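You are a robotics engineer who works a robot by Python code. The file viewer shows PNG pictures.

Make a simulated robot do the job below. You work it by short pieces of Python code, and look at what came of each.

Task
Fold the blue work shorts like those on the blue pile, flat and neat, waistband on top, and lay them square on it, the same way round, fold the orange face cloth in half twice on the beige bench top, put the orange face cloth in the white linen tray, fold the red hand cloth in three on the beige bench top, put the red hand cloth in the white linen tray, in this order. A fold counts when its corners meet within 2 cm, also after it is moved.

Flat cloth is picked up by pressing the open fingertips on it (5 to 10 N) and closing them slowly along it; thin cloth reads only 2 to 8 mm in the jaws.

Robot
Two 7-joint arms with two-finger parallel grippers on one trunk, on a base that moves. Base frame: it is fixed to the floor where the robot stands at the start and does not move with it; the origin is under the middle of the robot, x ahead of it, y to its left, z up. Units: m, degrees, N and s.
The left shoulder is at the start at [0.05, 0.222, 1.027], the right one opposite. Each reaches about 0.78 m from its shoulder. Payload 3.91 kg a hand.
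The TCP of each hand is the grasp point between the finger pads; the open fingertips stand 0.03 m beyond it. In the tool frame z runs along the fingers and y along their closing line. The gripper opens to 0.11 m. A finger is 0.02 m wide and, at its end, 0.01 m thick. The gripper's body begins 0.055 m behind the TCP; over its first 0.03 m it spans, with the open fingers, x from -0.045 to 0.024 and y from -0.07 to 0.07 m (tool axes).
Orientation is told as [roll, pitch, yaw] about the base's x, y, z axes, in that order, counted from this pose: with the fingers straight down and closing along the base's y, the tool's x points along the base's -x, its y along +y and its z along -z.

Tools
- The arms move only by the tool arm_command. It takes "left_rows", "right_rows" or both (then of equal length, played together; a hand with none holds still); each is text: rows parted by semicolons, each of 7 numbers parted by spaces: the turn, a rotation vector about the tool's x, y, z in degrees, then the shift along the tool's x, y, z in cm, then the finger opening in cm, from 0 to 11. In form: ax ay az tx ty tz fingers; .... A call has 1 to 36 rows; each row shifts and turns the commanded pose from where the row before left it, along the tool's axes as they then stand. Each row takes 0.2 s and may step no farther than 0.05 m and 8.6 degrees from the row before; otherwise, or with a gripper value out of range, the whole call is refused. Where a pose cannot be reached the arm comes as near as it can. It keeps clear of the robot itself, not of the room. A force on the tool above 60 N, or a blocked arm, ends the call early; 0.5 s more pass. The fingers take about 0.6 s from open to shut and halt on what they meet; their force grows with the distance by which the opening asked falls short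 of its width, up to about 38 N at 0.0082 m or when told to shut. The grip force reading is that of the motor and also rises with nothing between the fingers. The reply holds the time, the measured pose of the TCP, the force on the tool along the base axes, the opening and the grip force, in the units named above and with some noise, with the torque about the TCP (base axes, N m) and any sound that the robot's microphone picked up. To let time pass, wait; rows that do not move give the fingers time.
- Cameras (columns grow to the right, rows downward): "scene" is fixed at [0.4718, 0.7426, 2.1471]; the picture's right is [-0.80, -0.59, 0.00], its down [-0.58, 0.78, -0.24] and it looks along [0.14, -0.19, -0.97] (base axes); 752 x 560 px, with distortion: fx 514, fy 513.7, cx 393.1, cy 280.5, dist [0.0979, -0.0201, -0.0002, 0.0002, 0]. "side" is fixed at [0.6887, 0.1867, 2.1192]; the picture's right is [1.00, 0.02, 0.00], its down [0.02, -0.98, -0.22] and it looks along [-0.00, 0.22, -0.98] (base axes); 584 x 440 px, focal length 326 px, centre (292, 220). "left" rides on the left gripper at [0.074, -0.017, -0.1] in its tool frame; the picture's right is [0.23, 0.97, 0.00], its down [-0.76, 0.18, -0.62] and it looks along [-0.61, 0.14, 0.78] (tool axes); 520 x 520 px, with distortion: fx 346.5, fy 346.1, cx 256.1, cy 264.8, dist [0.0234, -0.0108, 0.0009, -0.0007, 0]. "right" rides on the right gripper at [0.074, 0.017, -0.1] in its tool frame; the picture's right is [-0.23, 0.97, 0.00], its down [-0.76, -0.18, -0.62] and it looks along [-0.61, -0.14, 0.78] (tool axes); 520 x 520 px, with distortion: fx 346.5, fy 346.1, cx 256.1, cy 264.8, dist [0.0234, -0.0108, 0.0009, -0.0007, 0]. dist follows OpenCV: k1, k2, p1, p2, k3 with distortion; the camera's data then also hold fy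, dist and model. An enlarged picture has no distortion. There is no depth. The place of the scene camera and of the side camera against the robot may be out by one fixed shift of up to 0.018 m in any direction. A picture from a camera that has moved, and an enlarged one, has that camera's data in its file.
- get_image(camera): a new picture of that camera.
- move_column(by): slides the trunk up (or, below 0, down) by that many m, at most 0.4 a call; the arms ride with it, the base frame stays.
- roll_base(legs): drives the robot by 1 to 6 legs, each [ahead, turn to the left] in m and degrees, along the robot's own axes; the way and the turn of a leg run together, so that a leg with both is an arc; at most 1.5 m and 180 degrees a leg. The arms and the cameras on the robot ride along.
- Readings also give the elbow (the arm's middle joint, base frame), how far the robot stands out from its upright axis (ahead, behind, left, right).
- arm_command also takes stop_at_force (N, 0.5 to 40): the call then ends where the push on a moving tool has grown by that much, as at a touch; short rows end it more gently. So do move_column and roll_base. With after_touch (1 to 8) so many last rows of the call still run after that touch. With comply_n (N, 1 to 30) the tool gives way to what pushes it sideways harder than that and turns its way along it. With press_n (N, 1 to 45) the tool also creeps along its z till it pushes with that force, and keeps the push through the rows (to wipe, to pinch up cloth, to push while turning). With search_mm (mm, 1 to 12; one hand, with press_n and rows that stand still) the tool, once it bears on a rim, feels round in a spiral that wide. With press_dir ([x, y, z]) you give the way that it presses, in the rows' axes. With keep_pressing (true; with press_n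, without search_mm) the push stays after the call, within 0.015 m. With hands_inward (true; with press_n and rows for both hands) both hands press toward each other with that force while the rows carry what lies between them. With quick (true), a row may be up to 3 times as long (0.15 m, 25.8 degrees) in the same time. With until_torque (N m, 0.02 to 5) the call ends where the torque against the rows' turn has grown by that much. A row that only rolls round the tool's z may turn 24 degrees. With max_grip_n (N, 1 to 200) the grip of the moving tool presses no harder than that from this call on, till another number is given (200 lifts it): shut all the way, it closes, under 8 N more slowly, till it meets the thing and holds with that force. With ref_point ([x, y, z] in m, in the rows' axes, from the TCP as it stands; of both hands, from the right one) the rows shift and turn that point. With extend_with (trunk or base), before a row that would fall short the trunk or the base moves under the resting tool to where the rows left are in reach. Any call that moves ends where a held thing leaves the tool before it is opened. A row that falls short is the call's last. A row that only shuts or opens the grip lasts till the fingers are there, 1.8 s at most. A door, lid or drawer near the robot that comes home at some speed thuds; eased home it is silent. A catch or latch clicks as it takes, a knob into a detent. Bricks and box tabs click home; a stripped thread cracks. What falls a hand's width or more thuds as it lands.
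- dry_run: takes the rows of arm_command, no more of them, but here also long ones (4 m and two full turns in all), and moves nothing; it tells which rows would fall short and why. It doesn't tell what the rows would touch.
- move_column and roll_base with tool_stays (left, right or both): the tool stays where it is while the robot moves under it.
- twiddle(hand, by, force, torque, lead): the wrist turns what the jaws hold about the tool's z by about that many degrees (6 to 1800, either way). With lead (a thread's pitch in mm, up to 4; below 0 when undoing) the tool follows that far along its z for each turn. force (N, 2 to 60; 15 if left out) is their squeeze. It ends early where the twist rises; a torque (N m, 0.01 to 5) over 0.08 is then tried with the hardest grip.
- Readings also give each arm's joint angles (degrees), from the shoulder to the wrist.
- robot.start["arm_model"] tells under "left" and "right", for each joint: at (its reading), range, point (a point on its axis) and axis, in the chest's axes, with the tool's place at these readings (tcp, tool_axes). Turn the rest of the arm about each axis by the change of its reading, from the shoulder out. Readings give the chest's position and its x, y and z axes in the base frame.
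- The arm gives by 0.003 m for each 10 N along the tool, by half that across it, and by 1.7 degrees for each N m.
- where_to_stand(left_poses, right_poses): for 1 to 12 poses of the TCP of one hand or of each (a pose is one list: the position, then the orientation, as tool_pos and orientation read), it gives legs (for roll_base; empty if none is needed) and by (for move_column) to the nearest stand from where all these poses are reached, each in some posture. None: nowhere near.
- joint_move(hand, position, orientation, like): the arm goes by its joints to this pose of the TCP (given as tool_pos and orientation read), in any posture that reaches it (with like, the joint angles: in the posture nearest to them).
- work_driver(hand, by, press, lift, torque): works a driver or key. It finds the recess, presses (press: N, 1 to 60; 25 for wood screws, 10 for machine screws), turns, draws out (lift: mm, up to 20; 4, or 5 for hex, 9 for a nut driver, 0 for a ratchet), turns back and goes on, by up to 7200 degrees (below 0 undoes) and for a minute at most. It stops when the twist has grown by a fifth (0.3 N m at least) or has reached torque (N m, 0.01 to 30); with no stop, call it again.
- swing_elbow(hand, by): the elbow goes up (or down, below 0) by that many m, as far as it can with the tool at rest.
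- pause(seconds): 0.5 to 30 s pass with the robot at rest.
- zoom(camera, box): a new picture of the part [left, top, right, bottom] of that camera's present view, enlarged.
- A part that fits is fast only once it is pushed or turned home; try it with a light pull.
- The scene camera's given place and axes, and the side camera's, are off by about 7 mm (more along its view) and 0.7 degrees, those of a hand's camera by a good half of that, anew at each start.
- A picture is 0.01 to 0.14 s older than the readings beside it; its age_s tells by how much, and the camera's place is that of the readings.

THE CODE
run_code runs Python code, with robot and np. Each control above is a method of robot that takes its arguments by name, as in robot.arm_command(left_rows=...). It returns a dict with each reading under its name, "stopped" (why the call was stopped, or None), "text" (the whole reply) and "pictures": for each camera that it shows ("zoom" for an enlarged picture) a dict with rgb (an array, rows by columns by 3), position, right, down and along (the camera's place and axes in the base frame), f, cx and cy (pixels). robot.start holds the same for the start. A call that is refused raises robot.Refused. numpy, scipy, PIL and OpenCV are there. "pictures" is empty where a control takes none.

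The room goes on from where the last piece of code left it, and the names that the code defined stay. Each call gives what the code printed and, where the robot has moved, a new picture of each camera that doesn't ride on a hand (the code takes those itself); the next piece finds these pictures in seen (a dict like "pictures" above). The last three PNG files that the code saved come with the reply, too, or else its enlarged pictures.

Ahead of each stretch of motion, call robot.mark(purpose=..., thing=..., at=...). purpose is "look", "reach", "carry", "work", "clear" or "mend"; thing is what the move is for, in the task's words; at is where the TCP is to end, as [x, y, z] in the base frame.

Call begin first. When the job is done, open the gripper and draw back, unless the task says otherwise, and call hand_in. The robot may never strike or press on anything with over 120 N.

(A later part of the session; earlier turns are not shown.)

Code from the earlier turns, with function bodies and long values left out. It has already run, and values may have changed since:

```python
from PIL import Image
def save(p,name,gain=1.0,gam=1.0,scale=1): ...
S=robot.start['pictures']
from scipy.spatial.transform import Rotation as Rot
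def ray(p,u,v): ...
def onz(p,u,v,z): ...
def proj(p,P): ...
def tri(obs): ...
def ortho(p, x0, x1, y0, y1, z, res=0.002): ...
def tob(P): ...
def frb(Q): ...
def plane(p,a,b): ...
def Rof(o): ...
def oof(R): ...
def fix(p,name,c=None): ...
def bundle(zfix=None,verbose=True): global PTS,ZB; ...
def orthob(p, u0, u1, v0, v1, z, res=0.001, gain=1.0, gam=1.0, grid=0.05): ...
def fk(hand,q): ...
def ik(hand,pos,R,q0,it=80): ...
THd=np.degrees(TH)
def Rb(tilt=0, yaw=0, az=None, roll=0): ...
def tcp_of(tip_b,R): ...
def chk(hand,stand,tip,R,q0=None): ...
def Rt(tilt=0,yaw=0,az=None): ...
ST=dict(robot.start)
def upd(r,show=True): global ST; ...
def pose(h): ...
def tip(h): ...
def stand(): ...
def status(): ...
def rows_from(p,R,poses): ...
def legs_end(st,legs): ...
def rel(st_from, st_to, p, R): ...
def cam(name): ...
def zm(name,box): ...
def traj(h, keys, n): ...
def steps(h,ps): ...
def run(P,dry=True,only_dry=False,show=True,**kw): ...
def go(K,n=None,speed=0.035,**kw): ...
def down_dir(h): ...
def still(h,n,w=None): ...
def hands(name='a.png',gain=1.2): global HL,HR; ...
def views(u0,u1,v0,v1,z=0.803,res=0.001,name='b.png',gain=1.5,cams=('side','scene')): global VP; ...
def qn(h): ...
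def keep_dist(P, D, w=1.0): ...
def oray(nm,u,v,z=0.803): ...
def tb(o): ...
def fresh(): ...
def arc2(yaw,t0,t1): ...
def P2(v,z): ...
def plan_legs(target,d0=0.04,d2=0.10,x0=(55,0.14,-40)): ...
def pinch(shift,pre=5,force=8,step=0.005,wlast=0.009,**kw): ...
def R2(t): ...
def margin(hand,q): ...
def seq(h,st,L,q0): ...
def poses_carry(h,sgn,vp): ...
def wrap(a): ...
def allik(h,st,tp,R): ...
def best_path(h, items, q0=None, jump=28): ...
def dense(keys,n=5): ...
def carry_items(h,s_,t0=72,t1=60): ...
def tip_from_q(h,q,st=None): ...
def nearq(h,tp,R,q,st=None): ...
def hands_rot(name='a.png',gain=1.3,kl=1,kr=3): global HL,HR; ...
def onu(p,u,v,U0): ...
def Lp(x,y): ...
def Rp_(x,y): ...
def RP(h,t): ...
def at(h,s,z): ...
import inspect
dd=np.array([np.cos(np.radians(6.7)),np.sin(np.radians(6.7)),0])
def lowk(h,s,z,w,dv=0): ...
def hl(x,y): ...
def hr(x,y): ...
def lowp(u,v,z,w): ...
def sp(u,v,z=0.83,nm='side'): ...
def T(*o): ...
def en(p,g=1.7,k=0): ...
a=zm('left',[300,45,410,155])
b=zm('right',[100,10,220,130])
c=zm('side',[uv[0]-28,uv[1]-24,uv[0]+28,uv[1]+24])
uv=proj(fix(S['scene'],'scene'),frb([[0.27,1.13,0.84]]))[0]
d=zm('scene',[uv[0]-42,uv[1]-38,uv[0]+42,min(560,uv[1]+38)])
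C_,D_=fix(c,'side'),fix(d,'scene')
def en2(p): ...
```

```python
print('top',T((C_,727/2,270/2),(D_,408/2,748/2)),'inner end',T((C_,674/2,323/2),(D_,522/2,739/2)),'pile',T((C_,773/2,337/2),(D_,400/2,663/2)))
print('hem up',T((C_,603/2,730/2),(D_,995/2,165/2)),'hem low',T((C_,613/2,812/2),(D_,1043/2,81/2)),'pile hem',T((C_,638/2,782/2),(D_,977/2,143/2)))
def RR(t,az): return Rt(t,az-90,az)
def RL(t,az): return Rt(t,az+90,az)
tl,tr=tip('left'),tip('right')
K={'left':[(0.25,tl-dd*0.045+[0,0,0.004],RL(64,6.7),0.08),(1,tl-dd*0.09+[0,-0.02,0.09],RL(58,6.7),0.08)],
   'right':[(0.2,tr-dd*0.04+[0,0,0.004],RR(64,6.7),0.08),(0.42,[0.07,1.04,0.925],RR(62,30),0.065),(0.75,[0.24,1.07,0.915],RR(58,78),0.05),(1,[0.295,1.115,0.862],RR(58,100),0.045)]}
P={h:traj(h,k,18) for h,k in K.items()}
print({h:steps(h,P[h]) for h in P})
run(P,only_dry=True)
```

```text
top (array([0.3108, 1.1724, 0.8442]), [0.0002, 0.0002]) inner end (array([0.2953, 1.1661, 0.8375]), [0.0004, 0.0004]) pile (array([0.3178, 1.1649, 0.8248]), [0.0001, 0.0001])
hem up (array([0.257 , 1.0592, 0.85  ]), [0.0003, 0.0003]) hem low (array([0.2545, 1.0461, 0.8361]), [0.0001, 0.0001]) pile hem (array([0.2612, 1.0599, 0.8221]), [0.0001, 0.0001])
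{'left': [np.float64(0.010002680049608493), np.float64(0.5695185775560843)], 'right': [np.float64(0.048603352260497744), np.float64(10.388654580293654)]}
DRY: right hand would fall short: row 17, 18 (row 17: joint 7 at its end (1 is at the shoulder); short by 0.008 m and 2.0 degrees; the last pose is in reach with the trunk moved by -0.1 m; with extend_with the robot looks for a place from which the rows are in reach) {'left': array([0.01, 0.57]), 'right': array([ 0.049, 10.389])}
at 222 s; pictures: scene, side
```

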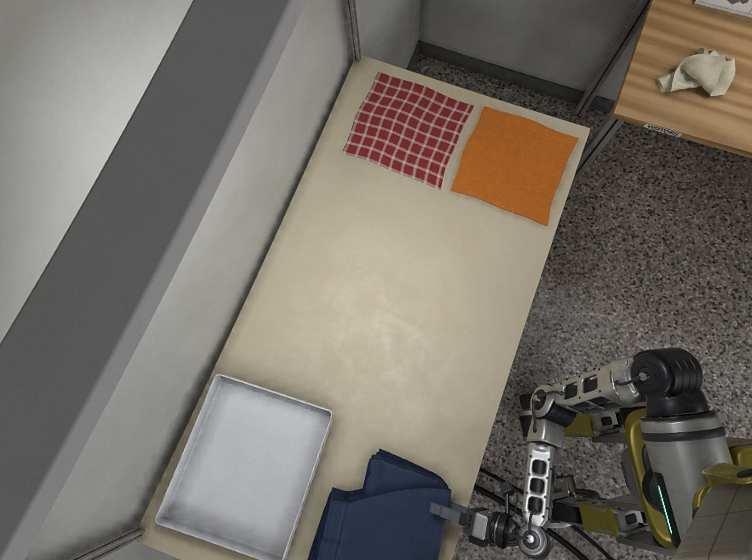

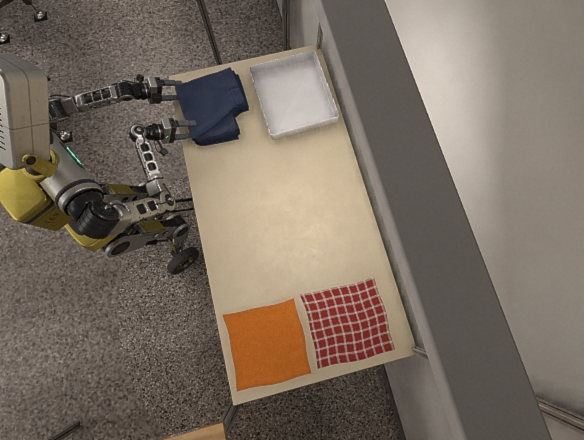

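```python
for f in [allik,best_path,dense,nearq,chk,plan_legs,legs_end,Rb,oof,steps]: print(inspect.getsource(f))
st=stand()
for az in(80,90,100):
    s=allik('right',st,np.array([0.295,1.115,0.862]),RR(58,az))
    print(az,len(s));print(np.round(np.array(s)[::max(1,len(s)//12)]))
```

```text
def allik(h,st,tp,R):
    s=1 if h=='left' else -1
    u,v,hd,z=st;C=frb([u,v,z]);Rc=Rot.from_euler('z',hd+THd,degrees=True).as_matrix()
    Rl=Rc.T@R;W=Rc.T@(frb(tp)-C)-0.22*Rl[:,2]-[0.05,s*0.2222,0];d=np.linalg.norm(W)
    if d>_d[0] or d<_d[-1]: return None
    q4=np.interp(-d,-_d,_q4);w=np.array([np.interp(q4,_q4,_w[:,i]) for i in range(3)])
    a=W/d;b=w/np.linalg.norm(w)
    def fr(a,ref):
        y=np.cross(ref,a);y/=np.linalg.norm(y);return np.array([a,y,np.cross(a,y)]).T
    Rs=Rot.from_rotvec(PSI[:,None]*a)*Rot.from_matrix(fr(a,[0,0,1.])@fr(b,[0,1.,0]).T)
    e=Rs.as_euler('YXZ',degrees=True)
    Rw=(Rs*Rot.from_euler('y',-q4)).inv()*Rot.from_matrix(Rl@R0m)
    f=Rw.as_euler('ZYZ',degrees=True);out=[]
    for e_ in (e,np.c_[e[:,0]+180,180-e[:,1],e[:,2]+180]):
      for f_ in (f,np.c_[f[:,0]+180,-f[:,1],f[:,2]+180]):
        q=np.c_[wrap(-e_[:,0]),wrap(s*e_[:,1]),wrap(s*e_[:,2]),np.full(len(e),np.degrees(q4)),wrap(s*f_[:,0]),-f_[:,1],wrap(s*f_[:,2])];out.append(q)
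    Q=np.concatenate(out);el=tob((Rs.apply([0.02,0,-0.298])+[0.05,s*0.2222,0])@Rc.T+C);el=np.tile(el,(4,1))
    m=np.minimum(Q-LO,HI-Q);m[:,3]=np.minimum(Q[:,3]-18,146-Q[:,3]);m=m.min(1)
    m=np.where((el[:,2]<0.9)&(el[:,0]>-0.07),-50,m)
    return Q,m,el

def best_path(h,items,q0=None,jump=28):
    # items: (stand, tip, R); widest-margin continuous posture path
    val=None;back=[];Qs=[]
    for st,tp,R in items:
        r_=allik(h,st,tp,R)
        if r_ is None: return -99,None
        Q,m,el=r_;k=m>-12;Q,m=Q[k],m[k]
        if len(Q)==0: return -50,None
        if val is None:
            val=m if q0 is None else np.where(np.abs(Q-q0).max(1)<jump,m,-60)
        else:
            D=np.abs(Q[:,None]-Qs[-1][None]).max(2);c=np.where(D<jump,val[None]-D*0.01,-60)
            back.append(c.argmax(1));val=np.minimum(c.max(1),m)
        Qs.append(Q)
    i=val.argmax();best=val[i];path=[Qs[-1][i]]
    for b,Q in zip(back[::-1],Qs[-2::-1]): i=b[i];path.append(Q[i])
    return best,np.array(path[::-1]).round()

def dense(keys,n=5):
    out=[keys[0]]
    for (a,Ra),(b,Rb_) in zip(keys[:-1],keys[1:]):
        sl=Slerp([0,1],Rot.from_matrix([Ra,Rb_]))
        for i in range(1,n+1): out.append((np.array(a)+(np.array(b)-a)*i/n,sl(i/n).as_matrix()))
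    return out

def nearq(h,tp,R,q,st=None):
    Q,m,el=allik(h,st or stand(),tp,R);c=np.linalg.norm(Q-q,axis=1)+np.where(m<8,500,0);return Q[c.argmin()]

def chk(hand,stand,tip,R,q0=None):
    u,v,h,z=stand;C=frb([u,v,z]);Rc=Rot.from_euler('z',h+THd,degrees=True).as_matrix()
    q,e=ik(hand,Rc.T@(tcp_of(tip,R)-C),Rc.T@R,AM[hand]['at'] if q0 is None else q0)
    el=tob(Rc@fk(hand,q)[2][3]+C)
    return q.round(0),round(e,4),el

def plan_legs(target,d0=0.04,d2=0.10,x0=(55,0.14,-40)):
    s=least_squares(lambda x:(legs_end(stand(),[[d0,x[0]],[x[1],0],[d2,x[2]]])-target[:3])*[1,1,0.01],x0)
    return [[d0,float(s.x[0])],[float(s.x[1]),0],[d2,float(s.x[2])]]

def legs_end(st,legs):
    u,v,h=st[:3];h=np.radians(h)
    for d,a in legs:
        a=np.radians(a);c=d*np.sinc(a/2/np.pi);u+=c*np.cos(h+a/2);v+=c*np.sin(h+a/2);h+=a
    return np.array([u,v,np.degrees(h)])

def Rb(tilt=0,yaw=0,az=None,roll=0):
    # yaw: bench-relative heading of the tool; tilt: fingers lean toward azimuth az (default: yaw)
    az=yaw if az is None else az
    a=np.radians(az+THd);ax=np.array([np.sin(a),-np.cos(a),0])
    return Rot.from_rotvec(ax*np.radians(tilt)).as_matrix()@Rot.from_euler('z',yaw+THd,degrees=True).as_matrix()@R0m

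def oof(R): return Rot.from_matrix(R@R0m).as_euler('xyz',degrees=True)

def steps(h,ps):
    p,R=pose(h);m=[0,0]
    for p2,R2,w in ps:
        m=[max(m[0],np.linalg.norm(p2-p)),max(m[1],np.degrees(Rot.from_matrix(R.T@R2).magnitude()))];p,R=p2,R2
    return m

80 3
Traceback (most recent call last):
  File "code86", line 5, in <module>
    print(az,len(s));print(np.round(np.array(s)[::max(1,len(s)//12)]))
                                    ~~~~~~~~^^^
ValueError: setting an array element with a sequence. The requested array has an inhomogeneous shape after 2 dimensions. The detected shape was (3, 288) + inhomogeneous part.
at 222 s; pictures: none, as the robot has not moved
```

```python
st=stand();q0=qn('right')
LK=(np.array([0.305,1.12,0.868]),RR(66,100))
keys=[(np.array([0.29,1.07,0.96]),RR(64,85)),LK,(np.array([0.265,1.185,0.85]),RR(66,100)),(np.array([0.33,1.19,0.875]),RR(66,100))]
it=[(st,p,R) for p,R in dense(keys,4)]
Q,m,el=allik('right',st,*keys[0]);k=m>8
print(np.c_[Q[k],m[k],el[k]*100].round()[::2])
print(best_path('right',it))
```

```text
[[ 101.  -15.  138.   65.  -57.  -77.  149.    8.    3.   88.  121.]
 [  80.   39.  -94.   65.  148.  -31. -160.   12.   10.   65.  112.]
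 [  74.   39.  -82.   65.  133.  -34. -152.   20.    9.   65.  110.]
 [  67.   37.  -69.   65.  120.  -39. -147.   25.    9.   65.  107.]
 [  61.   35.  -57.   65.  109.  -44. -144.   28.    8.   66.  105.]
 [  56.   32.  -46.   65.   99.  -49. -142.   30.    7.   67.  103.]
 [  52.   28.  -36.   65.   91.  -54. -141.   31.    6.   68.  101.]
 [  50.   23.  -26.   65.   82.  -60. -142.   30.    5.   70.  100.]
 [  47.   18.  -17.   65.   75.  -65. -143.   29.    4.   72.   98.]
 [  46.   13.   -8.   65.   67.  -70. -145.   27.    3.   74.   98.]
 [  46.    8.    1.   65.   59.  -75. -147.   25.    2.   76.   97.]
 [  46.    3.    9.   65.   52.  -80. -150.   22.    1.   78.   97.]
 [  48.   -2.   18.   65.   44.  -84. -154.   18.    0.   81.   98.]
 [  50.   -7.   26.   65.   36.  -87. -158.   14.   -0.   83.   98.]
 [  52.  -12.   35.   65.   27.  -90. -163.    9.   -1.   85.  100.]
 [ 100.   31. -136.   65.   30.   31.  -17.   11.   10.   69.  120.]
 [  96.   34. -125.   65.   12.   29.   -7.   22.   10.   68.  118.]
 [  90.   37. -113.   65.   -6.   28.    4.   34.   10.   66.  116.]
 [  84.   38. -101.   65.  -24.   30.   15.   46.   10.   66.  113.]
 [  77.   39.  -88.   65.  -40.   33.   24.   47.    9.   65.  111.]
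 [  70.   38.  -75.   65.  -54.   37.   30.   47.    9.   65.  108.]
 [  64.   36.  -63.   65.  -66.   41.   35.   47.    8.   66.  106.]
 [  59.   33.  -52.   65.  -76.   46.   37.   47.    7.   66.  104.]
 [  54.   30.  -41.   65.  -85.   52.   39.   47.    6.   68.  102.]
 [  51.   26.  -31.   65.  -93.   57.   39.   47.    6.   69.  100.]
 [  48.   21.  -21.   65. -101.   63.   38.   44.    5.   71.   99.]
 [  47.   16.  -12.   65. -109.   68.   36.   39.    4.   73.   98.]
 [  46.   11.   -3.   65. -117.   73.   34.   34.    3.   75.   97.]
 [  46.    5.    5.   65. -125.   78.   31.   28.    2.   77.   97.]
 [  47.    0.   14.   65. -132.   82.   28.   23.    1.   79.   97.]
 [  49.   -5.   22.   65. -140.   86.   24.   18.    0.   82.   98.]
 [  51.  -10.   31.   65. -148.   89.   19.   13.   -1.   84.   99.]]
(-99, None)
at 222 s; pictures: none, as the robot has not moved
```

```python
st=stand();q0=qn('right')
A=(np.array([0.02,1.07,0.95]),RR(66,12));qa=nearq('right',*A,q0);print(qa.round())
B=(np.array([0.29,1.075,0.93]),RR(74,78));qb=nearq('right',*B,[55,28,-45,65,-80,45,35]);print(qb.round())
for s in np.linspace(0,1,9):
    t,w,e=tip_from_q('right',qa+(qb-qa)*s);print(round(s,2),t.round(3),w.round(3),e.round(3))
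LK=(np.array([0.31,1.115,0.868]),RR(76,80))
print(best_path('right',[(st,p,R) for p,R in dense([B,LK],4)],qb))
```

```text
[  23.   -5.  -66.  112.  -49. -107.  -30.]
[ 45.  30. -40.  68. -78.  36.  31.]
0.0 [0.02 1.07 0.95] [-0.177  1.028  1.04 ] [-0.112  0.787  0.895]
0.12 [0.075 1.101 0.974] [-0.131  1.035  1.013] [-0.088  0.774  0.899]
0.25 [0.12  1.127 0.997] [-0.08   1.035  0.991] [-0.065  0.76   0.905]
0.38 [0.155 1.148 1.013] [-0.025  1.027  0.975] [-0.043  0.746  0.914]
0.5 [0.184 1.162 1.017] [0.032 1.011 0.965] [-0.022  0.731  0.925]
0.62 [0.211 1.166 1.007] [0.09  0.987 0.962] [-0.003  0.715  0.938]
0.75 [0.238 1.154 0.986] [0.146 0.955 0.965] [0.014 0.698 0.953]
0.88 [0.265 1.124 0.958] [0.199 0.915 0.975] [0.029 0.681 0.969]
1.0 [0.29  1.075 0.93 ] [0.246 0.868 0.991] [0.042 0.664 0.986]
(np.float64(16.446881108479616), array([[  55.,   37.,  -62.,   68.,  -54.,   25.,   22.],
       [  61.,   35.,  -75.,   62.,  -29.,   23.,    3.],
       [  66.,   32.,  -88.,   54.,   -4.,   25.,  -15.],
       [  72.,   26., -105.,   46.,   23.,   31.,  -30.],
       [  75.,   18., -125.,   34.,   47.,   40.,  -37.]]))
at 222 s; pictures: none, as the robot has not moved
```

```python
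tl,tr=tip('left'),tip('right')
K={'left':[(0.45,tl-dd*0.045+[0,0,0.004],RL(64,6.7),0.08),(1,[-0.01,1.265,0.95],RL(58,6.7),0.06)],
   'right':[(0.45,tr-dd*0.042+[0,0,0.004],RR(64,6.7),0.08),(1,A[0],A[1],0.045)]}
robot.mark(purpose='clear',thing='blue work shorts',at=[float(x) for x in tcp_of(*A)])
go(K,n=8)
B=(np.array([0.292,1.10,0.89]),RR(74,73));qb=nearq('right',*B,[50,30,-50,60,-65,30,25]);print(qb.round())
for s in np.linspace(0,1,9): print(tip_from_q('right',qn('right')+(qb-qn('right'))*s)[0].round(3))
robot.mark(purpose='mend',thing='blue work shorts',at=[float(x) for x in tcp_of(*B)])
upd(robot.joint_move(hand='right',position=[float(x) for x in tcp_of(*B)],orientation=[float(x) for x in oof(B[1])],like=[float(x) for x in qb]))
HR=cam('right');FR=fix(HR,'right');uv=proj(FR,frb([[0.28,1.17,0.84]]))[0];print(uv)
z1=zm('right',[uv[0]-70,uv[1]-70,uv[0]+70,uv[1]+70])
Image.fromarray(np.hstack([en(HR,1.3,3),en(z1,1.6,3)])).resize((1560,780),Image.BICUBIC).save('a.png')
```

```text
t 224.5 stand [-0.348  0.859 28.8    1.162]
  left tip [-0.0103  1.2653  0.9495] ori [58.1, -0.4, -67.4] F [2.5, 1.0, -2.4] w 0.06 g 0.1 q [ 12  48 -19 129  33 -58 -66] el [-0.46  1.3   0.97]
  right tip [0.021  1.0691 0.9494] ori [-65.8, 0.0, 117.4] F [0.9, 0.1, 0.4] w 0.0449 g 0.0 q [  21   -6  -65  112  -51 -105  -32] el [-0.12  0.79  0.89]
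[ 49.  28. -54.  63. -67.  22.  26.]
[0.02  1.071 0.949]
[0.065 1.105 0.963]
[0.103 1.135 0.973]
[0.136 1.159 0.976]
[0.166 1.175 0.971]
[0.197 1.18  0.956]
[0.228 1.17  0.935]
[0.261 1.143 0.912]
[0.292 1.1   0.89 ]
t 228.1 stand [-0.348  0.859 28.8    1.163]
  left tip [-0.0104  1.2653  0.9492] ori [58.2, -0.4, -67.5] F [2.3, 1.1, -1.9] w 0.06 g 0.0 q [ 11  48 -19 129  33 -58 -66] el [-0.46  1.3   0.97]
  right tip [0.2928 1.0995 0.8901] ori [-74.0, 0.0, 178.4] F [-0.4, -1.1, 1.8] w 0.0449 g 0.1 q [ 49  28 -55  62 -65  22  24] el [0.05 0.68 0.99]
[308.3152 187.5562]
at 228 s; pictures: scene, side, a.png
```

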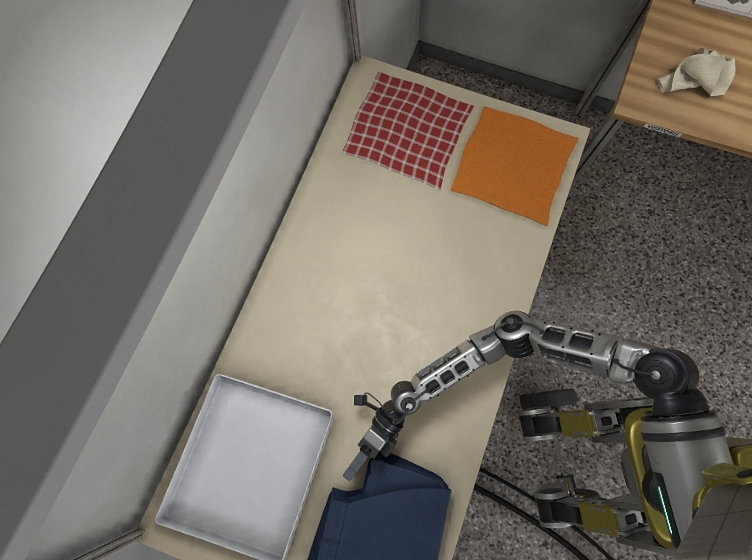

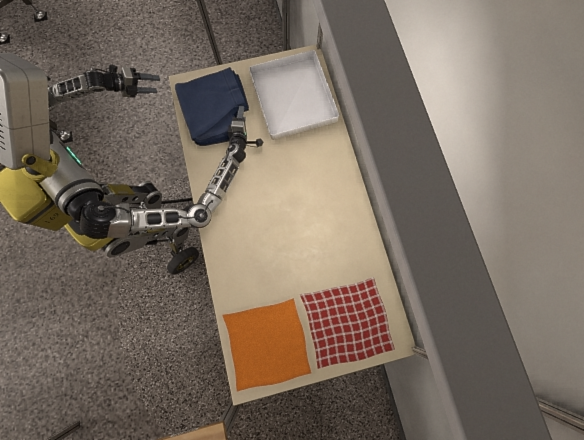

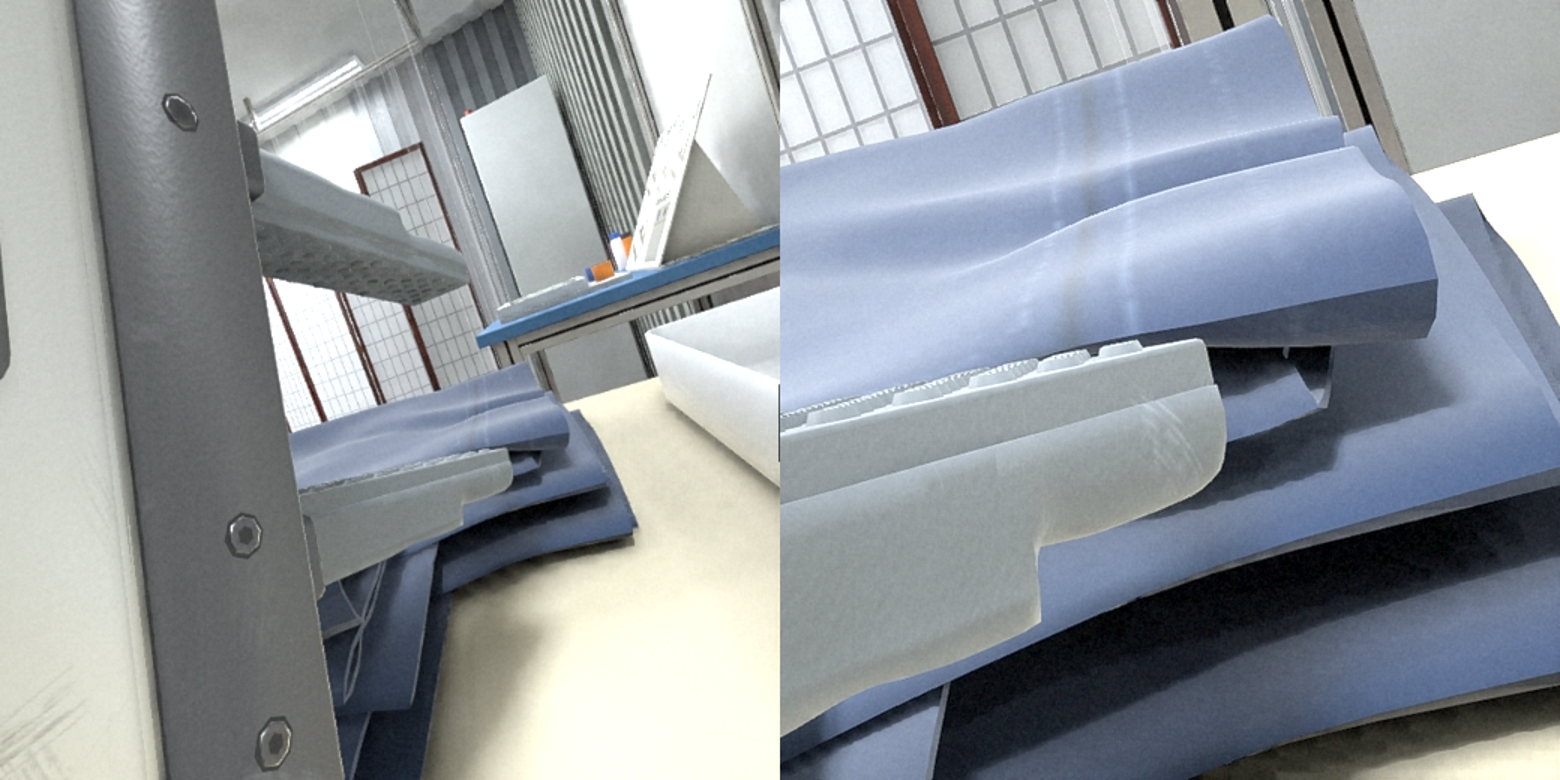

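```python
z2=zm('right',[uv[0]-48,uv[1]-78,uv[0]+22,uv[1]-8])
x=z2['rgb'].astype(float);Image.fromarray(np.rot90((np.clip(x/255*1.5,0,1)**0.55*255).astype(np.uint8),3)).resize((1040,1040),Image.BICUBIC).save('a.png')
Z2=fix(z2,'right')
views(0.15,0.4,1.0,1.4,z=0.845,res=0.0005,gain=2.0)
```

```text
at 228 s; pictures: a.png, b.png
```

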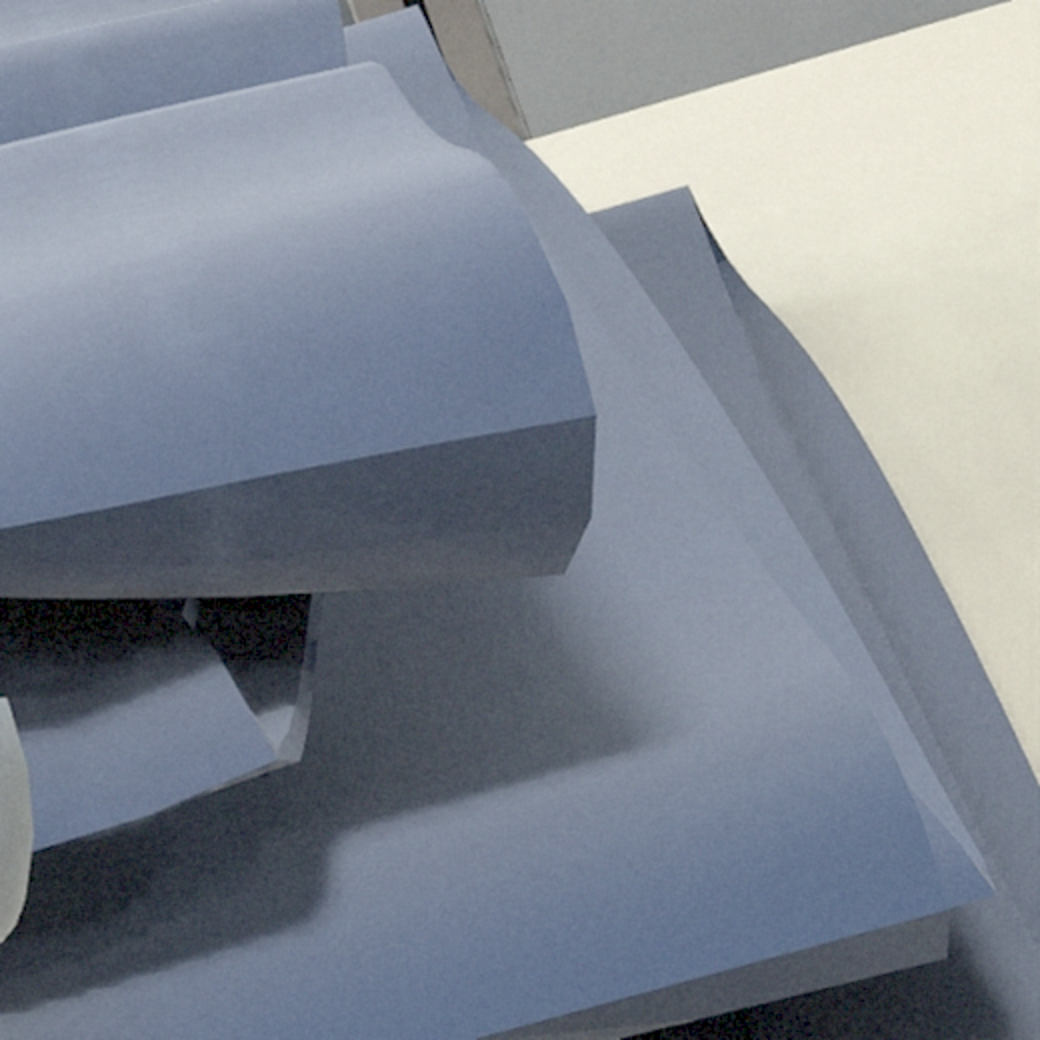

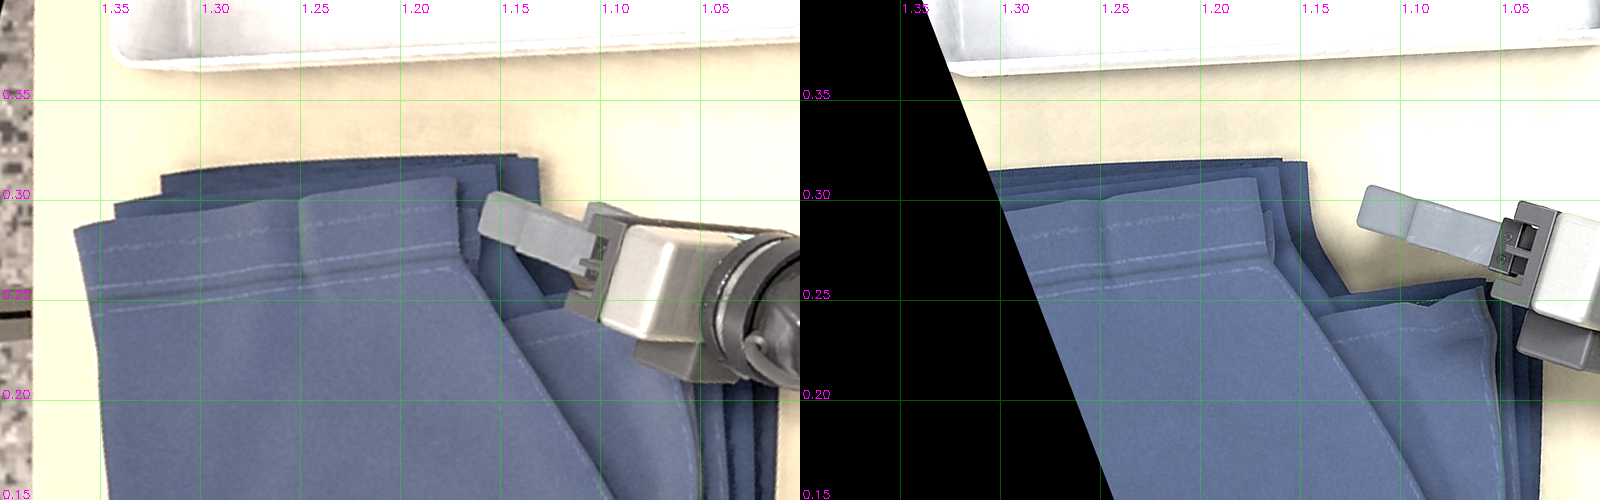

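```python
def z2p(X,Y): return (Z2,Y/2,520-X/2)
print('top corner ridge',T(z2p(595,415),(C_,727/2,270/2),(D_,408/2,748/2)))
print('crease',T(z2p(297,760),(C_,674/2,323/2),(D_,522/2,739/2)))
print('flap edge up',T(z2p(312,600),(C_,668/2,295/2),(D_,511/2,765/2)))
def onv(o,V0):
    p,x,y=o;a,d=ray(p,x,y);A_=tob(a);b=tob(a+d)-A_;return (A_+b*(V0-A_[1])/b[1]).round(4)
for nm,pt in dict(low=(565,573),mid=(590,520),hump=(378,62),sh=(485,158),flap=(312,600),flapm=(303,690)).items(): print(nm,[onv(z2p(*pt),V) for V in(1.165,1.175,1.19,1.205)])
z3=zm('right',[300,250,460,410]);Image.fromarray(en(z3,1.8,3)).resize((900,900),Image.BICUBIC).save('a.png')
```

```text
top corner ridge (array([0.311 , 1.1724, 0.8443]), [0.0003, 0.0, 0.0004])
crease (array([0.2956, 1.167 , 0.8351]), [0.0005, 0.0006, 0.0008])
flap edge up (array([0.2964, 1.1706, 0.8405]), [0.0019, 0.0011, 0.0018])
low [array([0.3087, 1.165 , 0.8405]), array([0.3079, 1.175 , 0.8373]), array([0.3069, 1.19  , 0.8326]), array([0.3058, 1.205 , 0.8279])]
mid [array([0.3102, 1.165 , 0.8423]), array([0.3096, 1.175 , 0.8393]), array([0.3086, 1.19  , 0.8347]), array([0.3077, 1.205 , 0.8301])]
hump [array([0.3083, 1.165 , 0.8625]), array([0.3075, 1.175 , 0.8605]), array([0.3064, 1.19  , 0.8573]), array([0.3053, 1.205 , 0.8542])]
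sh [array([0.3109, 1.165 , 0.8576]), array([0.3103, 1.175 , 0.8553]), array([0.3094, 1.19  , 0.8518]), array([0.3085, 1.205 , 0.8484])]
flap [array([0.2989, 1.165 , 0.842 ]), array([0.2978, 1.175 , 0.8389]), array([0.296 , 1.19  , 0.8343]), array([0.2942, 1.205 , 0.8297])]
flapm [array([0.2974, 1.165 , 0.8384]), array([0.2962, 1.175 , 0.8352]), array([0.2943, 1.19  , 0.8303]), array([0.2924, 1.205 , 0.8255])]
at 228 s; pictures: a.png
```

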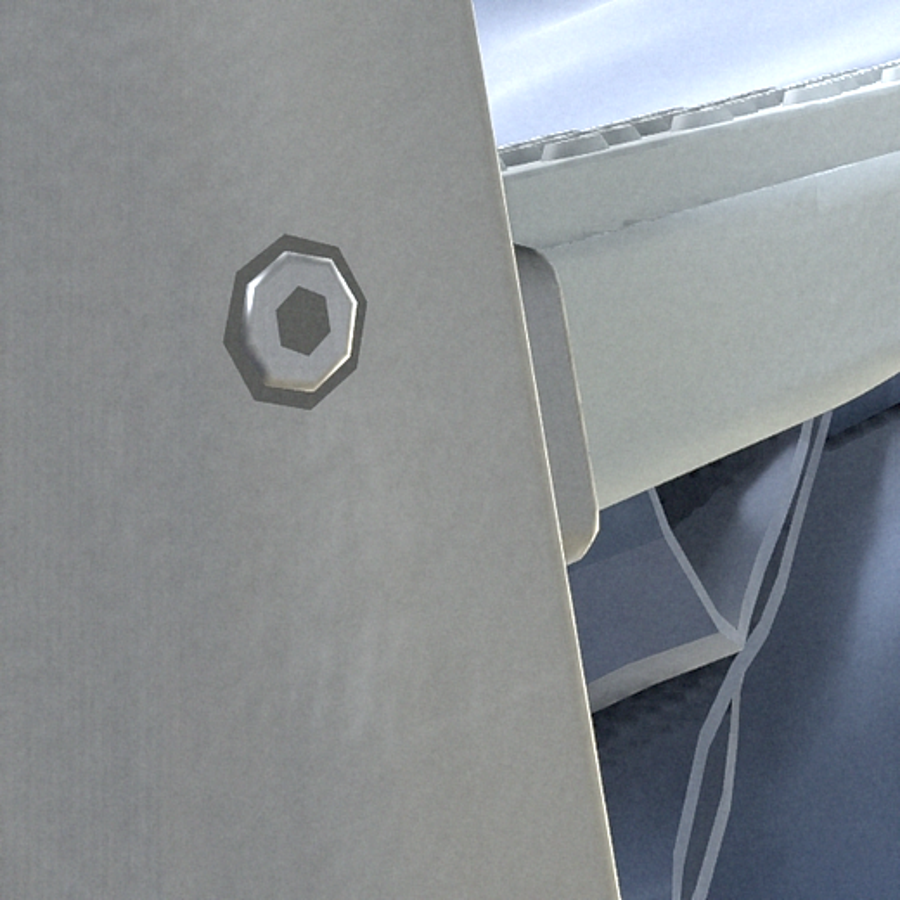

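```python
HL=cam('left');FL=fix(HL,'left');print(tob(FL['position']))
uv=proj(FL,frb([[0.13,1.19,0.85]]))[0];print(uv)
z4=zm('left',[max(0,uv[0]-150),max(0,uv[1]-170),uv[0]+150,uv[1]+130])
Image.fromarray(np.hstack([en(HL,1.3,1),en(z4,1.9,1)])).resize((1560,780),Image.BICUBIC).save('a.png')
views(0.0,0.36,1.0,1.4,z=0.855,res=0.0005,gain=2.3)
```

```text
[-0.1412  1.3237  1.0007]
[220.7398 204.6759]
at 228 s; pictures: a.png, b.png
```

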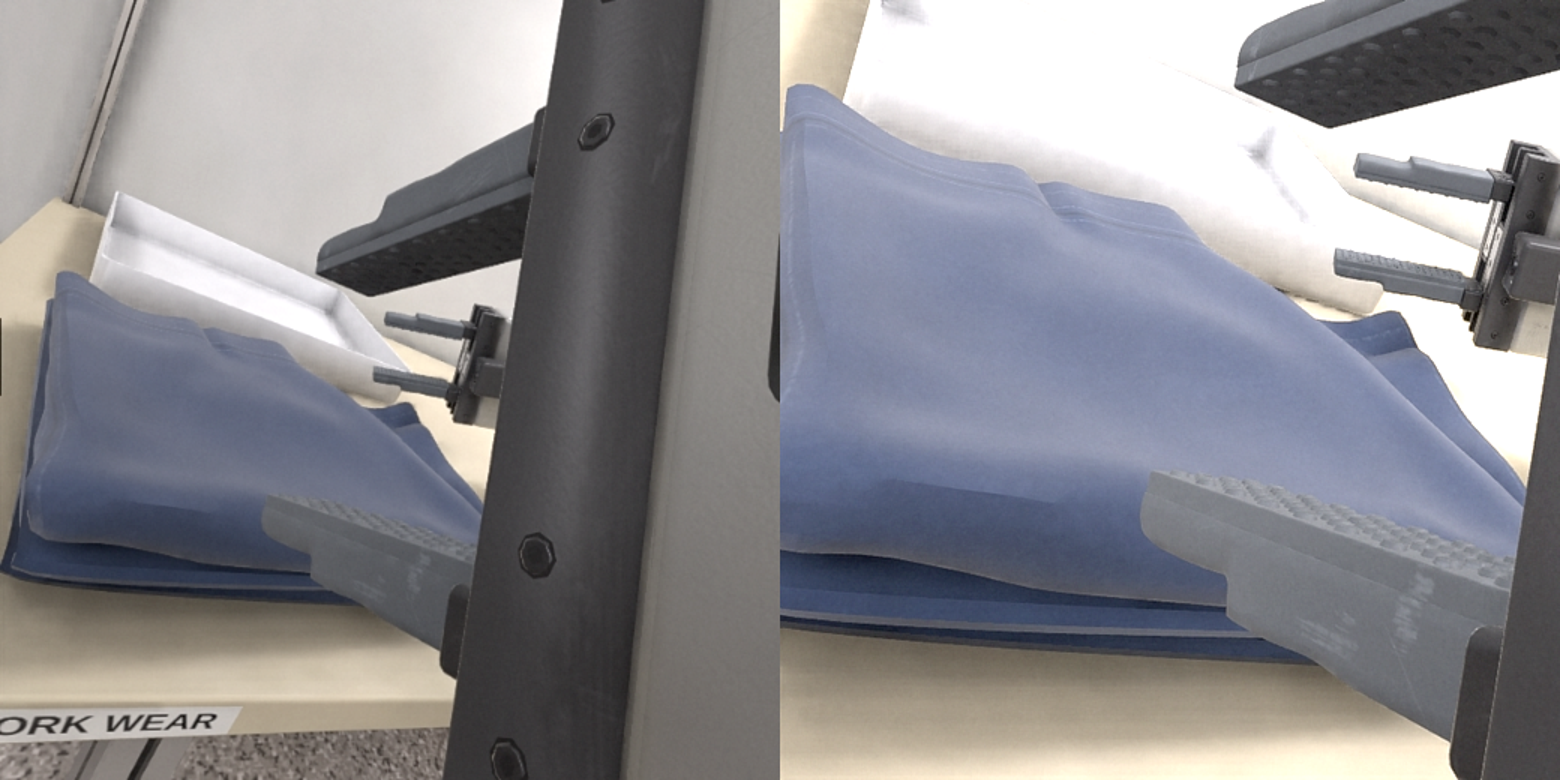

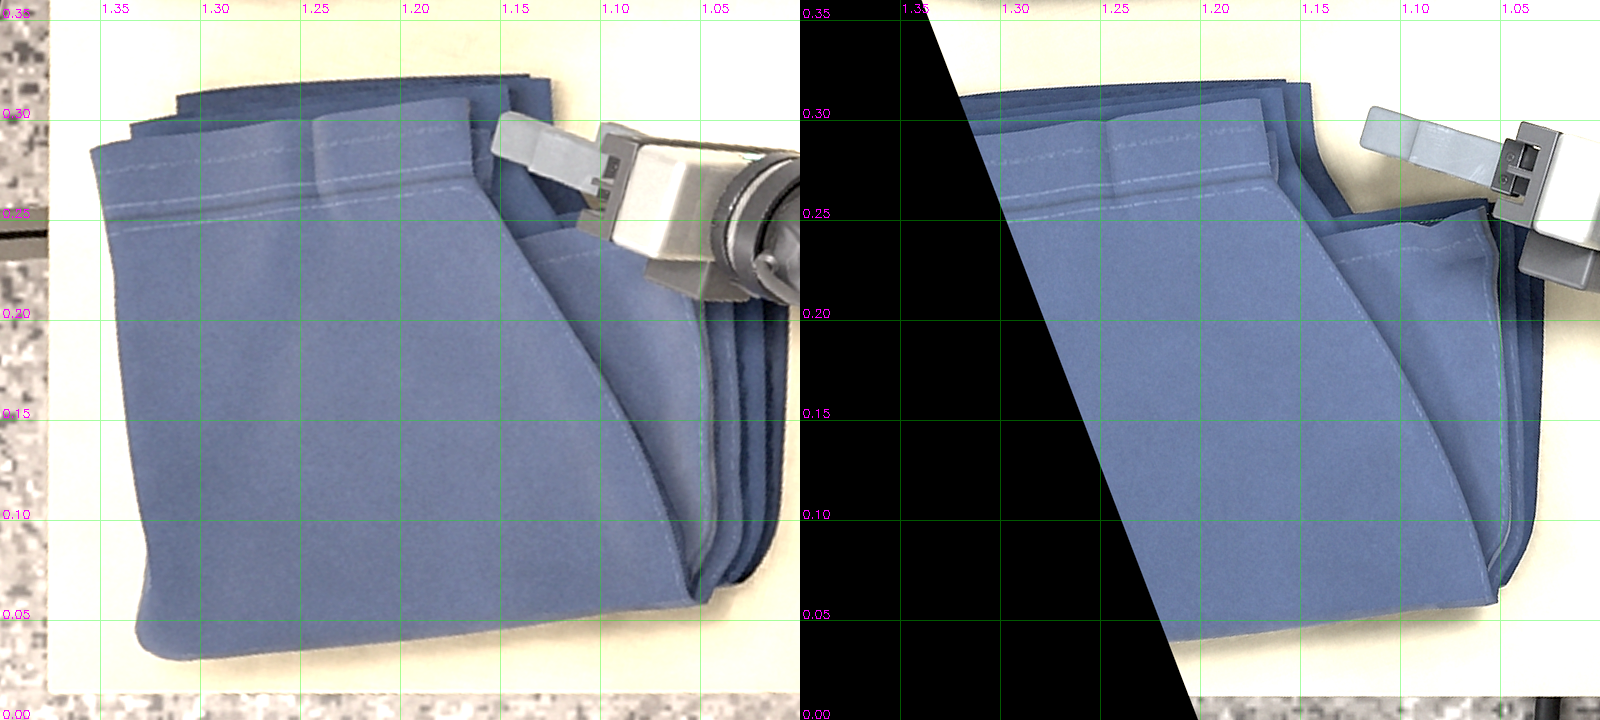

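```python
sc=cam('scene');sd=cam('side');FS=fix(sc,'scene');FD=fix(sd,'side')
print('post foot',tob(onz(FS,582,113,0.0)),'wall',tob(onz(FS,418,55,0.0)),'table',tob(onz(FS,616,116,0.67)),tob(onz(FS,750,156,0.67)))
a=zm('scene',[500,0,752,260]);Image.fromarray(en(a,1.3)).save('a.png')
b=zm('side',[60,300,300,440]);Image.fromarray(en(b,1.3)).save('b.png')
def RS(h,t,sp,az=0):
    s=1 if h=='left' else -1
    R=Rt(sp,az+s*90,az-s*90);a=np.radians(az+THd)
    return Rot.from_rotvec(np.array([np.sin(a),-np.cos(a),0])*np.radians(t)).as_matrix()@R
import itertools,time
def foldkeys(h,vv,sp,tend=-15,u0=0.0,u1=0.225):
    return [(np.array([0.03,vv,0.77]),RS(h,60,sp)),(np.array([u0,vv,0.80]),RS(h,76,sp)),(np.array([0.04,vv,0.88]),RS(h,55,sp)),(np.array([0.13,vv,0.91]),RS(h,20,sp)),(np.array([u1,vv,0.83]),RS(h,tend,sp))]
t0=time.time();res=[]
for su,sv,hd,z,sp_ in itertools.product([-0.38,-0.32],[0.25],[-8],[1.1,1.2],[10,25,35]):
    st=(su,sv,hd,z);o=[]
    for h,vv in(('left',0.30),('right',0.07)):
        m,p=best_path(h,[(st,a,b) for a,b in dense(foldkeys(h,vv,sp_),4)]);o.append((round(m),None if p is None else (p[4],p[-1])))
    print(st,sp_,o)
print(time.time()-t0)
```

```text
post foot [-0.0781 -0.6082  0.    ] wall [ 0.7313 -0.6399  0.    ] table [-0.0814 -0.154   0.67  ] [-0.4825 -0.1497  0.67  ]
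(-0.38, 0.25, -8, 1.1) 10 [(-99, None), (-99, None)]
(-0.38, 0.25, -8, 1.1) 25 [(-60, (array([-30.,  23., -27., 130., -41., -23., -37.]), array([ 82.,   9., -90.,  17., 117., -90., -73.]))), (-99, None)]
(-0.38, 0.25, -8, 1.1) 35 [(-60, (array([-30.,  27., -20., 129.,  -4., -13., -66.]), array([ 80.,  17., -89.,  26., 126., -85., -73.]))), (-99, None)]
(-0.38, 0.25, -8, 1.2) 10 [(-99, None), (-99, None)]
(-0.38, 0.25, -8, 1.2) 25 [(-99, None), (-99, None)]
(-0.38, 0.25, -8, 1.2) 35 [(-99, None), (-99, None)]
(-0.32, 0.25, -8, 1.1) 10 [(-99, None), (-99, None)]
(-0.32, 0.25, -8, 1.1) 25 [(-99, None), (-60, (array([  60.,   65., -131.,  131.,  -70.,  -57.,   37.]), array([  82.,  -12.,   90.,   18.,  -68., -102., -100.])))]
(-0.32, 0.25, -8, 1.1) 35 [(-99, None), (-60, (array([  84.,  -15.,  158.,  127.,  -37., -125.,   93.]), array([  81.,   -7.,   90.,   14.,  -58., -103., -100.])))]
(-0.32, 0.25, -8, 1.2) 10 [(8, (array([  5.,  35., -87., 110., -71., -80.,  15.]), array([  52.,   -3.,   -8.,   44.,   19., -107.,  -71.]))), (-99, None)]
(-0.32, 0.25, -8, 1.2) 25 [(7, (array([-45.,   1., -13., 112., -35.,  10., -59.]), array([  49.,   -8.,   19.,   49.,    7., -108.,  -82.]))), (-99, None)]
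(-0.32, 0.25, -8, 1.2) 35 [(9, (array([ -28.,   36.,  -40.,  111.,   70.,   23., -140.]), array([  45.,   -1.,   12.,   50.,   27., -106.,  -79.]))), (-99, None)]
0.5457725524902344
at 228 s; pictures: a.png, b.png
```

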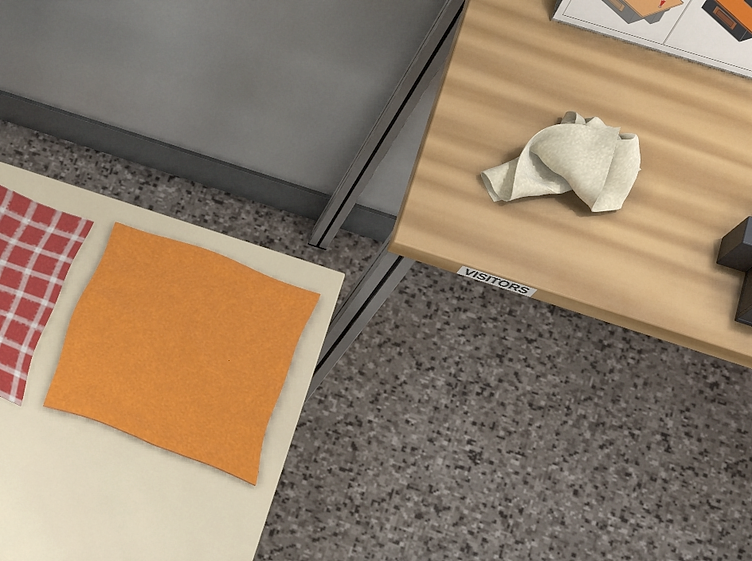

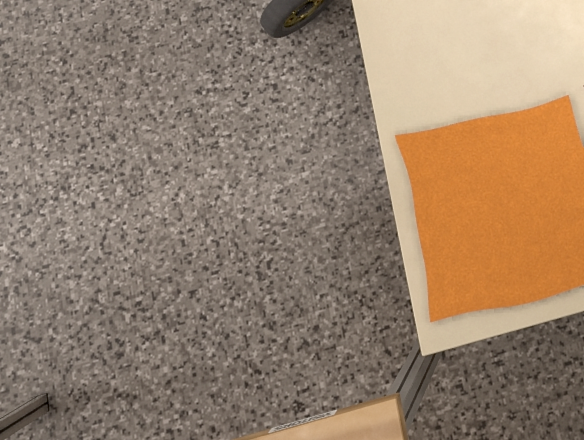

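```python
print('table corner',T((fix(a,'scene'),392,250),(fix(b,'side'),400,394)))
res=[]
for su,sv,hd,z,sp_,te in itertools.product([-0.40,-0.36,-0.32,-0.28],[0.185],[0],[1.08,1.14,1.2,1.235],[0,15,30,40],[0,12]):
    st=(su,sv,hd,z)
    m,p=best_path('left',[(st,a_,b_) for a_,b_ in dense(foldkeys('left',0.30,sp_,te),6)],jump=22)
    if p is not None and m>0: res.append((round(m),st,sp_,te,p[0],p[6],p[12],p[-1],np.abs(np.diff(p,axis=0)).sum()))
res.sort(key=lambda r:-r[0])
for r in res[:25]: print(r)
```

```text
table corner (array([-0.0381, -0.0361,  0.8234]), [0.0033, 0.0033])
(27, (-0.36, 0.185, 0, 1.235), 40, 12, array([  17.,   50.,  -76.,   94.,   78.,   18., -107.]), array([   6.,   50.,  -71.,   96.,   64.,   32., -110.]), array([-11.,  43., -25., 118.,  52., -24., -89.]), array([  42.,    5.,   -2.,   46.,   46.,  -80., -101.]), np.float64(678.0))
(22, (-0.36, 0.185, 0, 1.235), 30, 12, array([ -18.,   25.,  -24.,  100.,   51.,  -10., -113.]), array([ -19.,   35.,  -37.,  100.,   49.,   17., -114.]), array([-15.,  34., -22., 123.,  25., -34., -72.]), array([ 40.,   0.,   0.,  53.,  30., -83., -95.]), np.float64(750.0))
(21, (-0.4, 0.185, 0, 1.2), 30, 12, array([ -14.,   22.,  -20.,  103.,   45.,  -20., -106.]), array([ -14.,   36.,  -36.,  104.,   73.,   11., -133.]), array([ -1.,  42., -30., 123.,  24., -38., -58.]), array([ 71.,  19., -90.,  39., 113., -54., -87.]), np.float64(881.0))
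(21, (-0.36, 0.185, 0, 1.2), 40, 12, array([  12.,   53.,  -67.,  103.,   92.,   12., -122.]), array([  -0.,   53.,  -61.,  105.,   66.,   25., -114.]), array([ -18.,   15.,   -1.,  124.,   55.,  -54., -110.]), array([  42.,   -2.,   12.,   53.,   32.,  -90., -101.]), np.float64(673.0))
(21, (-0.32, 0.185, 0, 1.235), 40, 0, array([   3.,   50.,  -64.,   99.,   72.,   16., -108.]), array([ -10.,   48.,  -56.,   99.,   50.,   29., -105.]), array([-19.,  46., -24., 124.,  44., -20., -82.]), array([ 40.,   5.,  -2.,  49.,  44., -91., -92.]), np.float64(693.0))
(21, (-0.32, 0.185, 0, 1.235), 40, 12, array([   3.,   50.,  -64.,   99.,   72.,   16., -108.]), array([ -10.,   48.,  -56.,   99.,   50.,   29., -105.]), array([-19.,  46., -24., 124.,  44., -20., -82.]), array([ 32.,  12., -14.,  63.,  57., -79., -91.]), np.float64(626.0))
(20, (-0.4, 0.185, 0, 1.2), 0, 12, array([ 17.,  34., -73., 105., -36., -66.,  -1.]), array([ 17.,  35., -84., 105., -59., -75.,  14.]), array([ 51.,  40., -94., 125.,  -7., -85.,   3.]), array([ 75.,   9., -93.,  42.,  77., -65., -54.]), np.float64(645.0))
(20, (-0.36, 0.185, 0, 1.235), 0, 12, array([ -1.,  29., -59., 102., -49., -57.,  -3.]), array([  2.,  32., -74., 100., -71., -69.,  17.]), array([ 43.,  40., -97., 125., -16., -87.,   6.]), array([ 43.,  -1., -22.,  56.,  10., -86., -71.]), np.float64(663.0))
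(19, (-0.4, 0.185, 0, 1.14), 40, 12, array([  -8.,   37.,  -25.,  110.,   64.,  -21., -107.]), array([  -7.,   51.,  -41.,  114.,   72.,    8., -120.]), array([  -5.,    8.,    3.,  126.,   50.,  -70., -104.]), array([  55.,   -2.,   16.,   43.,   27.,  -91., -101.]), np.float64(721.0))
(19, (-0.4, 0.185, 0, 1.235), 15, 12, array([ 12.,  39., -68.,  99., -43., -39.,   8.]), array([ -8.,  33., -51.,  99., -83., -35.,  23.]), array([ -5.,  27., -31., 121.,  -4., -49., -51.]), array([ 70.,  13., -92.,  37.,  94., -54., -71.]), np.float64(831.0))
(18, (-0.4, 0.185, 0, 1.2), 15, 12, array([ -4.,  33., -44., 107., -30., -34., -21.]), array([-27.,   9., -17., 107., -63.,  -4., -23.]), array([ -3.,  28., -30., 127.,  -0., -56., -53.]), array([ 51.,  -4.,  -3.,  45.,  14., -83., -86.]), np.float64(729.0))
(18, (-0.36, 0.185, 0, 1.235), 15, 12, array([  0.,  38., -59., 103., -48., -38.,   4.]), array([-13.,  35., -53., 102., -87., -39.,  25.]), array([-14.,  27., -29., 127.,  -8., -48., -52.]), array([ 39.,  -4.,  -5.,  58.,  14., -85., -85.]), np.float64(740.0))
(17, (-0.36, 0.185, 0, 1.235), 15, 0, array([  0.,  38., -59., 103., -48., -38.,   4.]), array([-13.,  35., -53., 102., -87., -39.,  25.]), array([-14.,  27., -29., 127.,  -8., -48., -52.]), array([ 71.,  12., -92.,  35.,  99., -66., -71.]), np.float64(870.0))
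(16, (-0.4, 0.185, 0, 1.235), 0, 12, array([  8.,  29., -63.,  98., -43., -57.,  -2.]), array([  7.,  31., -74.,  97., -67., -66.,  17.]), array([  53.,   39., -102.,  120.,   -9.,  -82.,   10.]), array([ 71.,   6., -94.,  34.,  77., -61., -58.]), np.float64(687.0))
(16, (-0.36, 0.185, 0, 1.2), 30, 12, array([  46.,   51., -113.,  108.,  124.,   44., -136.]), array([ -19.,   40.,  -39.,  108.,   74.,   17., -135.]), array([-12.,  39., -23., 129.,  22., -39., -63.]), array([ 40.,   0.,   0.,  60.,  30., -88., -91.]), np.float64(917.0))
(16, (-0.32, 0.185, 0, 1.235), 30, 0, array([-16.,  39., -41., 104., -61., -10.,   9.]), array([-38.,   7.,  -5., 102., -61.,  26., -27.]), array([ -29.,   17.,   -9.,  129., -145.,   40.,   81.]), array([  40.,    2.,   -4.,   54., -145.,   93.,   94.]), np.float64(862.0))
(16, (-0.32, 0.185, 0, 1.235), 30, 12, array([-16.,  39., -41., 104., -61., -10.,   9.]), array([-38.,   7.,  -5., 102., -61.,  26., -27.]), array([ -29.,   17.,   -9.,  129., -145.,   40.,   81.]), array([  30.,    3.,   -4.,   69., -146.,   87.,   91.]), np.float64(832.0))
(16, (-0.28, 0.185, 0, 1.235), 40, 0, array([  -9.,   50.,  -56.,  102.,   65.,   16., -108.]), array([ -21.,   47.,  -49.,  102.,   42.,   29., -103.]), array([-30.,  44., -19., 128.,  44., -19., -88.]), array([ 30.,   8.,  -5.,  66.,  49., -94., -85.]), np.float64(695.0))
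(16, (-0.28, 0.185, 0, 1.235), 40, 12, array([  -9.,   50.,  -56.,  102.,   65.,   16., -108.]), array([ -21.,   47.,  -49.,  102.,   42.,   29., -103.]), array([-30.,  44., -19., 128.,  44., -19., -88.]), array([ 24.,  14., -12.,  77.,  56., -82., -87.]), np.float64(646.0))
(15, (-0.36, 0.185, 0, 1.2), 30, 0, array([  46.,   51., -113.,  108.,  124.,   44., -136.]), array([ -19.,   40.,  -39.,  108.,   74.,   17., -135.]), array([-12.,  39., -23., 129.,  22., -39., -63.]), array([ 52.,  -5.,  14.,  40.,  16., -94., -94.]), np.float64(995.0))
(15, (-0.36, 0.185, 0, 1.2), 40, 0, array([  12.,   53.,  -67.,  103.,   92.,   12., -122.]), array([  -0.,   53.,  -61.,  105.,   66.,   25., -114.]), array([-14.,  36., -15., 124.,  53., -36., -92.]), array([ 69.,  20., -89.,  33., 127., -66., -92.]), np.float64(761.0))
(15, (-0.32, 0.185, 0, 1.2), 40, 0, array([  -9.,   50.,  -47.,  107.,   79.,    5., -121.]), array([ -18.,   50.,  -46.,  108.,   49.,   22., -106.]), array([ -26.,    4.,    6.,  130.,   55.,  -61., -120.]), array([ 40.,   0.,   7.,  56.,  36., -99., -91.]), np.float64(721.0))
(15, (-0.32, 0.185, 0, 1.2), 40, 12, array([  -9.,   50.,  -47.,  107.,   79.,    5., -121.]), array([ -18.,   50.,  -46.,  108.,   49.,   22., -106.]), array([ -26.,    4.,    6.,  130.,   55.,  -61., -120.]), array([  33.,   -6.,   16.,   69.,   28.,  -97., -101.]), np.float64(728.0))
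(14, (-0.4, 0.185, 0, 1.14), 30, 12, array([-11.,  32., -24., 115.,  26., -26., -76.]), array([-21.,  32., -23., 118.,  -3.,  -7., -61.]), array([  2.,  39., -23., 131.,  30., -50., -61.]), array([ 53.,   0.,   0.,  49.,  30., -90., -90.]), np.float64(592.0))
(14, (-0.36, 0.185, 0, 1.2), 0, 0, array([  7.,  34., -69., 110., -42., -67.,  -2.]), array([ 11.,  36., -85., 108., -64., -78.,  14.]), array([ 46.,  41., -94., 131., -12., -91.,   3.]), array([ 75.,   8., -93.,  39.,  85., -76., -58.]), np.float64(693.0))
at 228 s; pictures: none, as the robot has not moved
```

```python
a=zm('scene',[590,85,710,175]);b=zm('side',[150,385,240,440])
A_,B_=fix(a,'scene'),fix(b,'side')
Image.fromarray(en(a,1.2)).save('a.png');Image.fromarray(en(b,1.2)).save('b.png');print(a['rgb'].shape,b['rgb'].shape)
```

```text
(561, 752, 3) (440, 584, 3)
at 228 s; pictures: a.png, b.png
```

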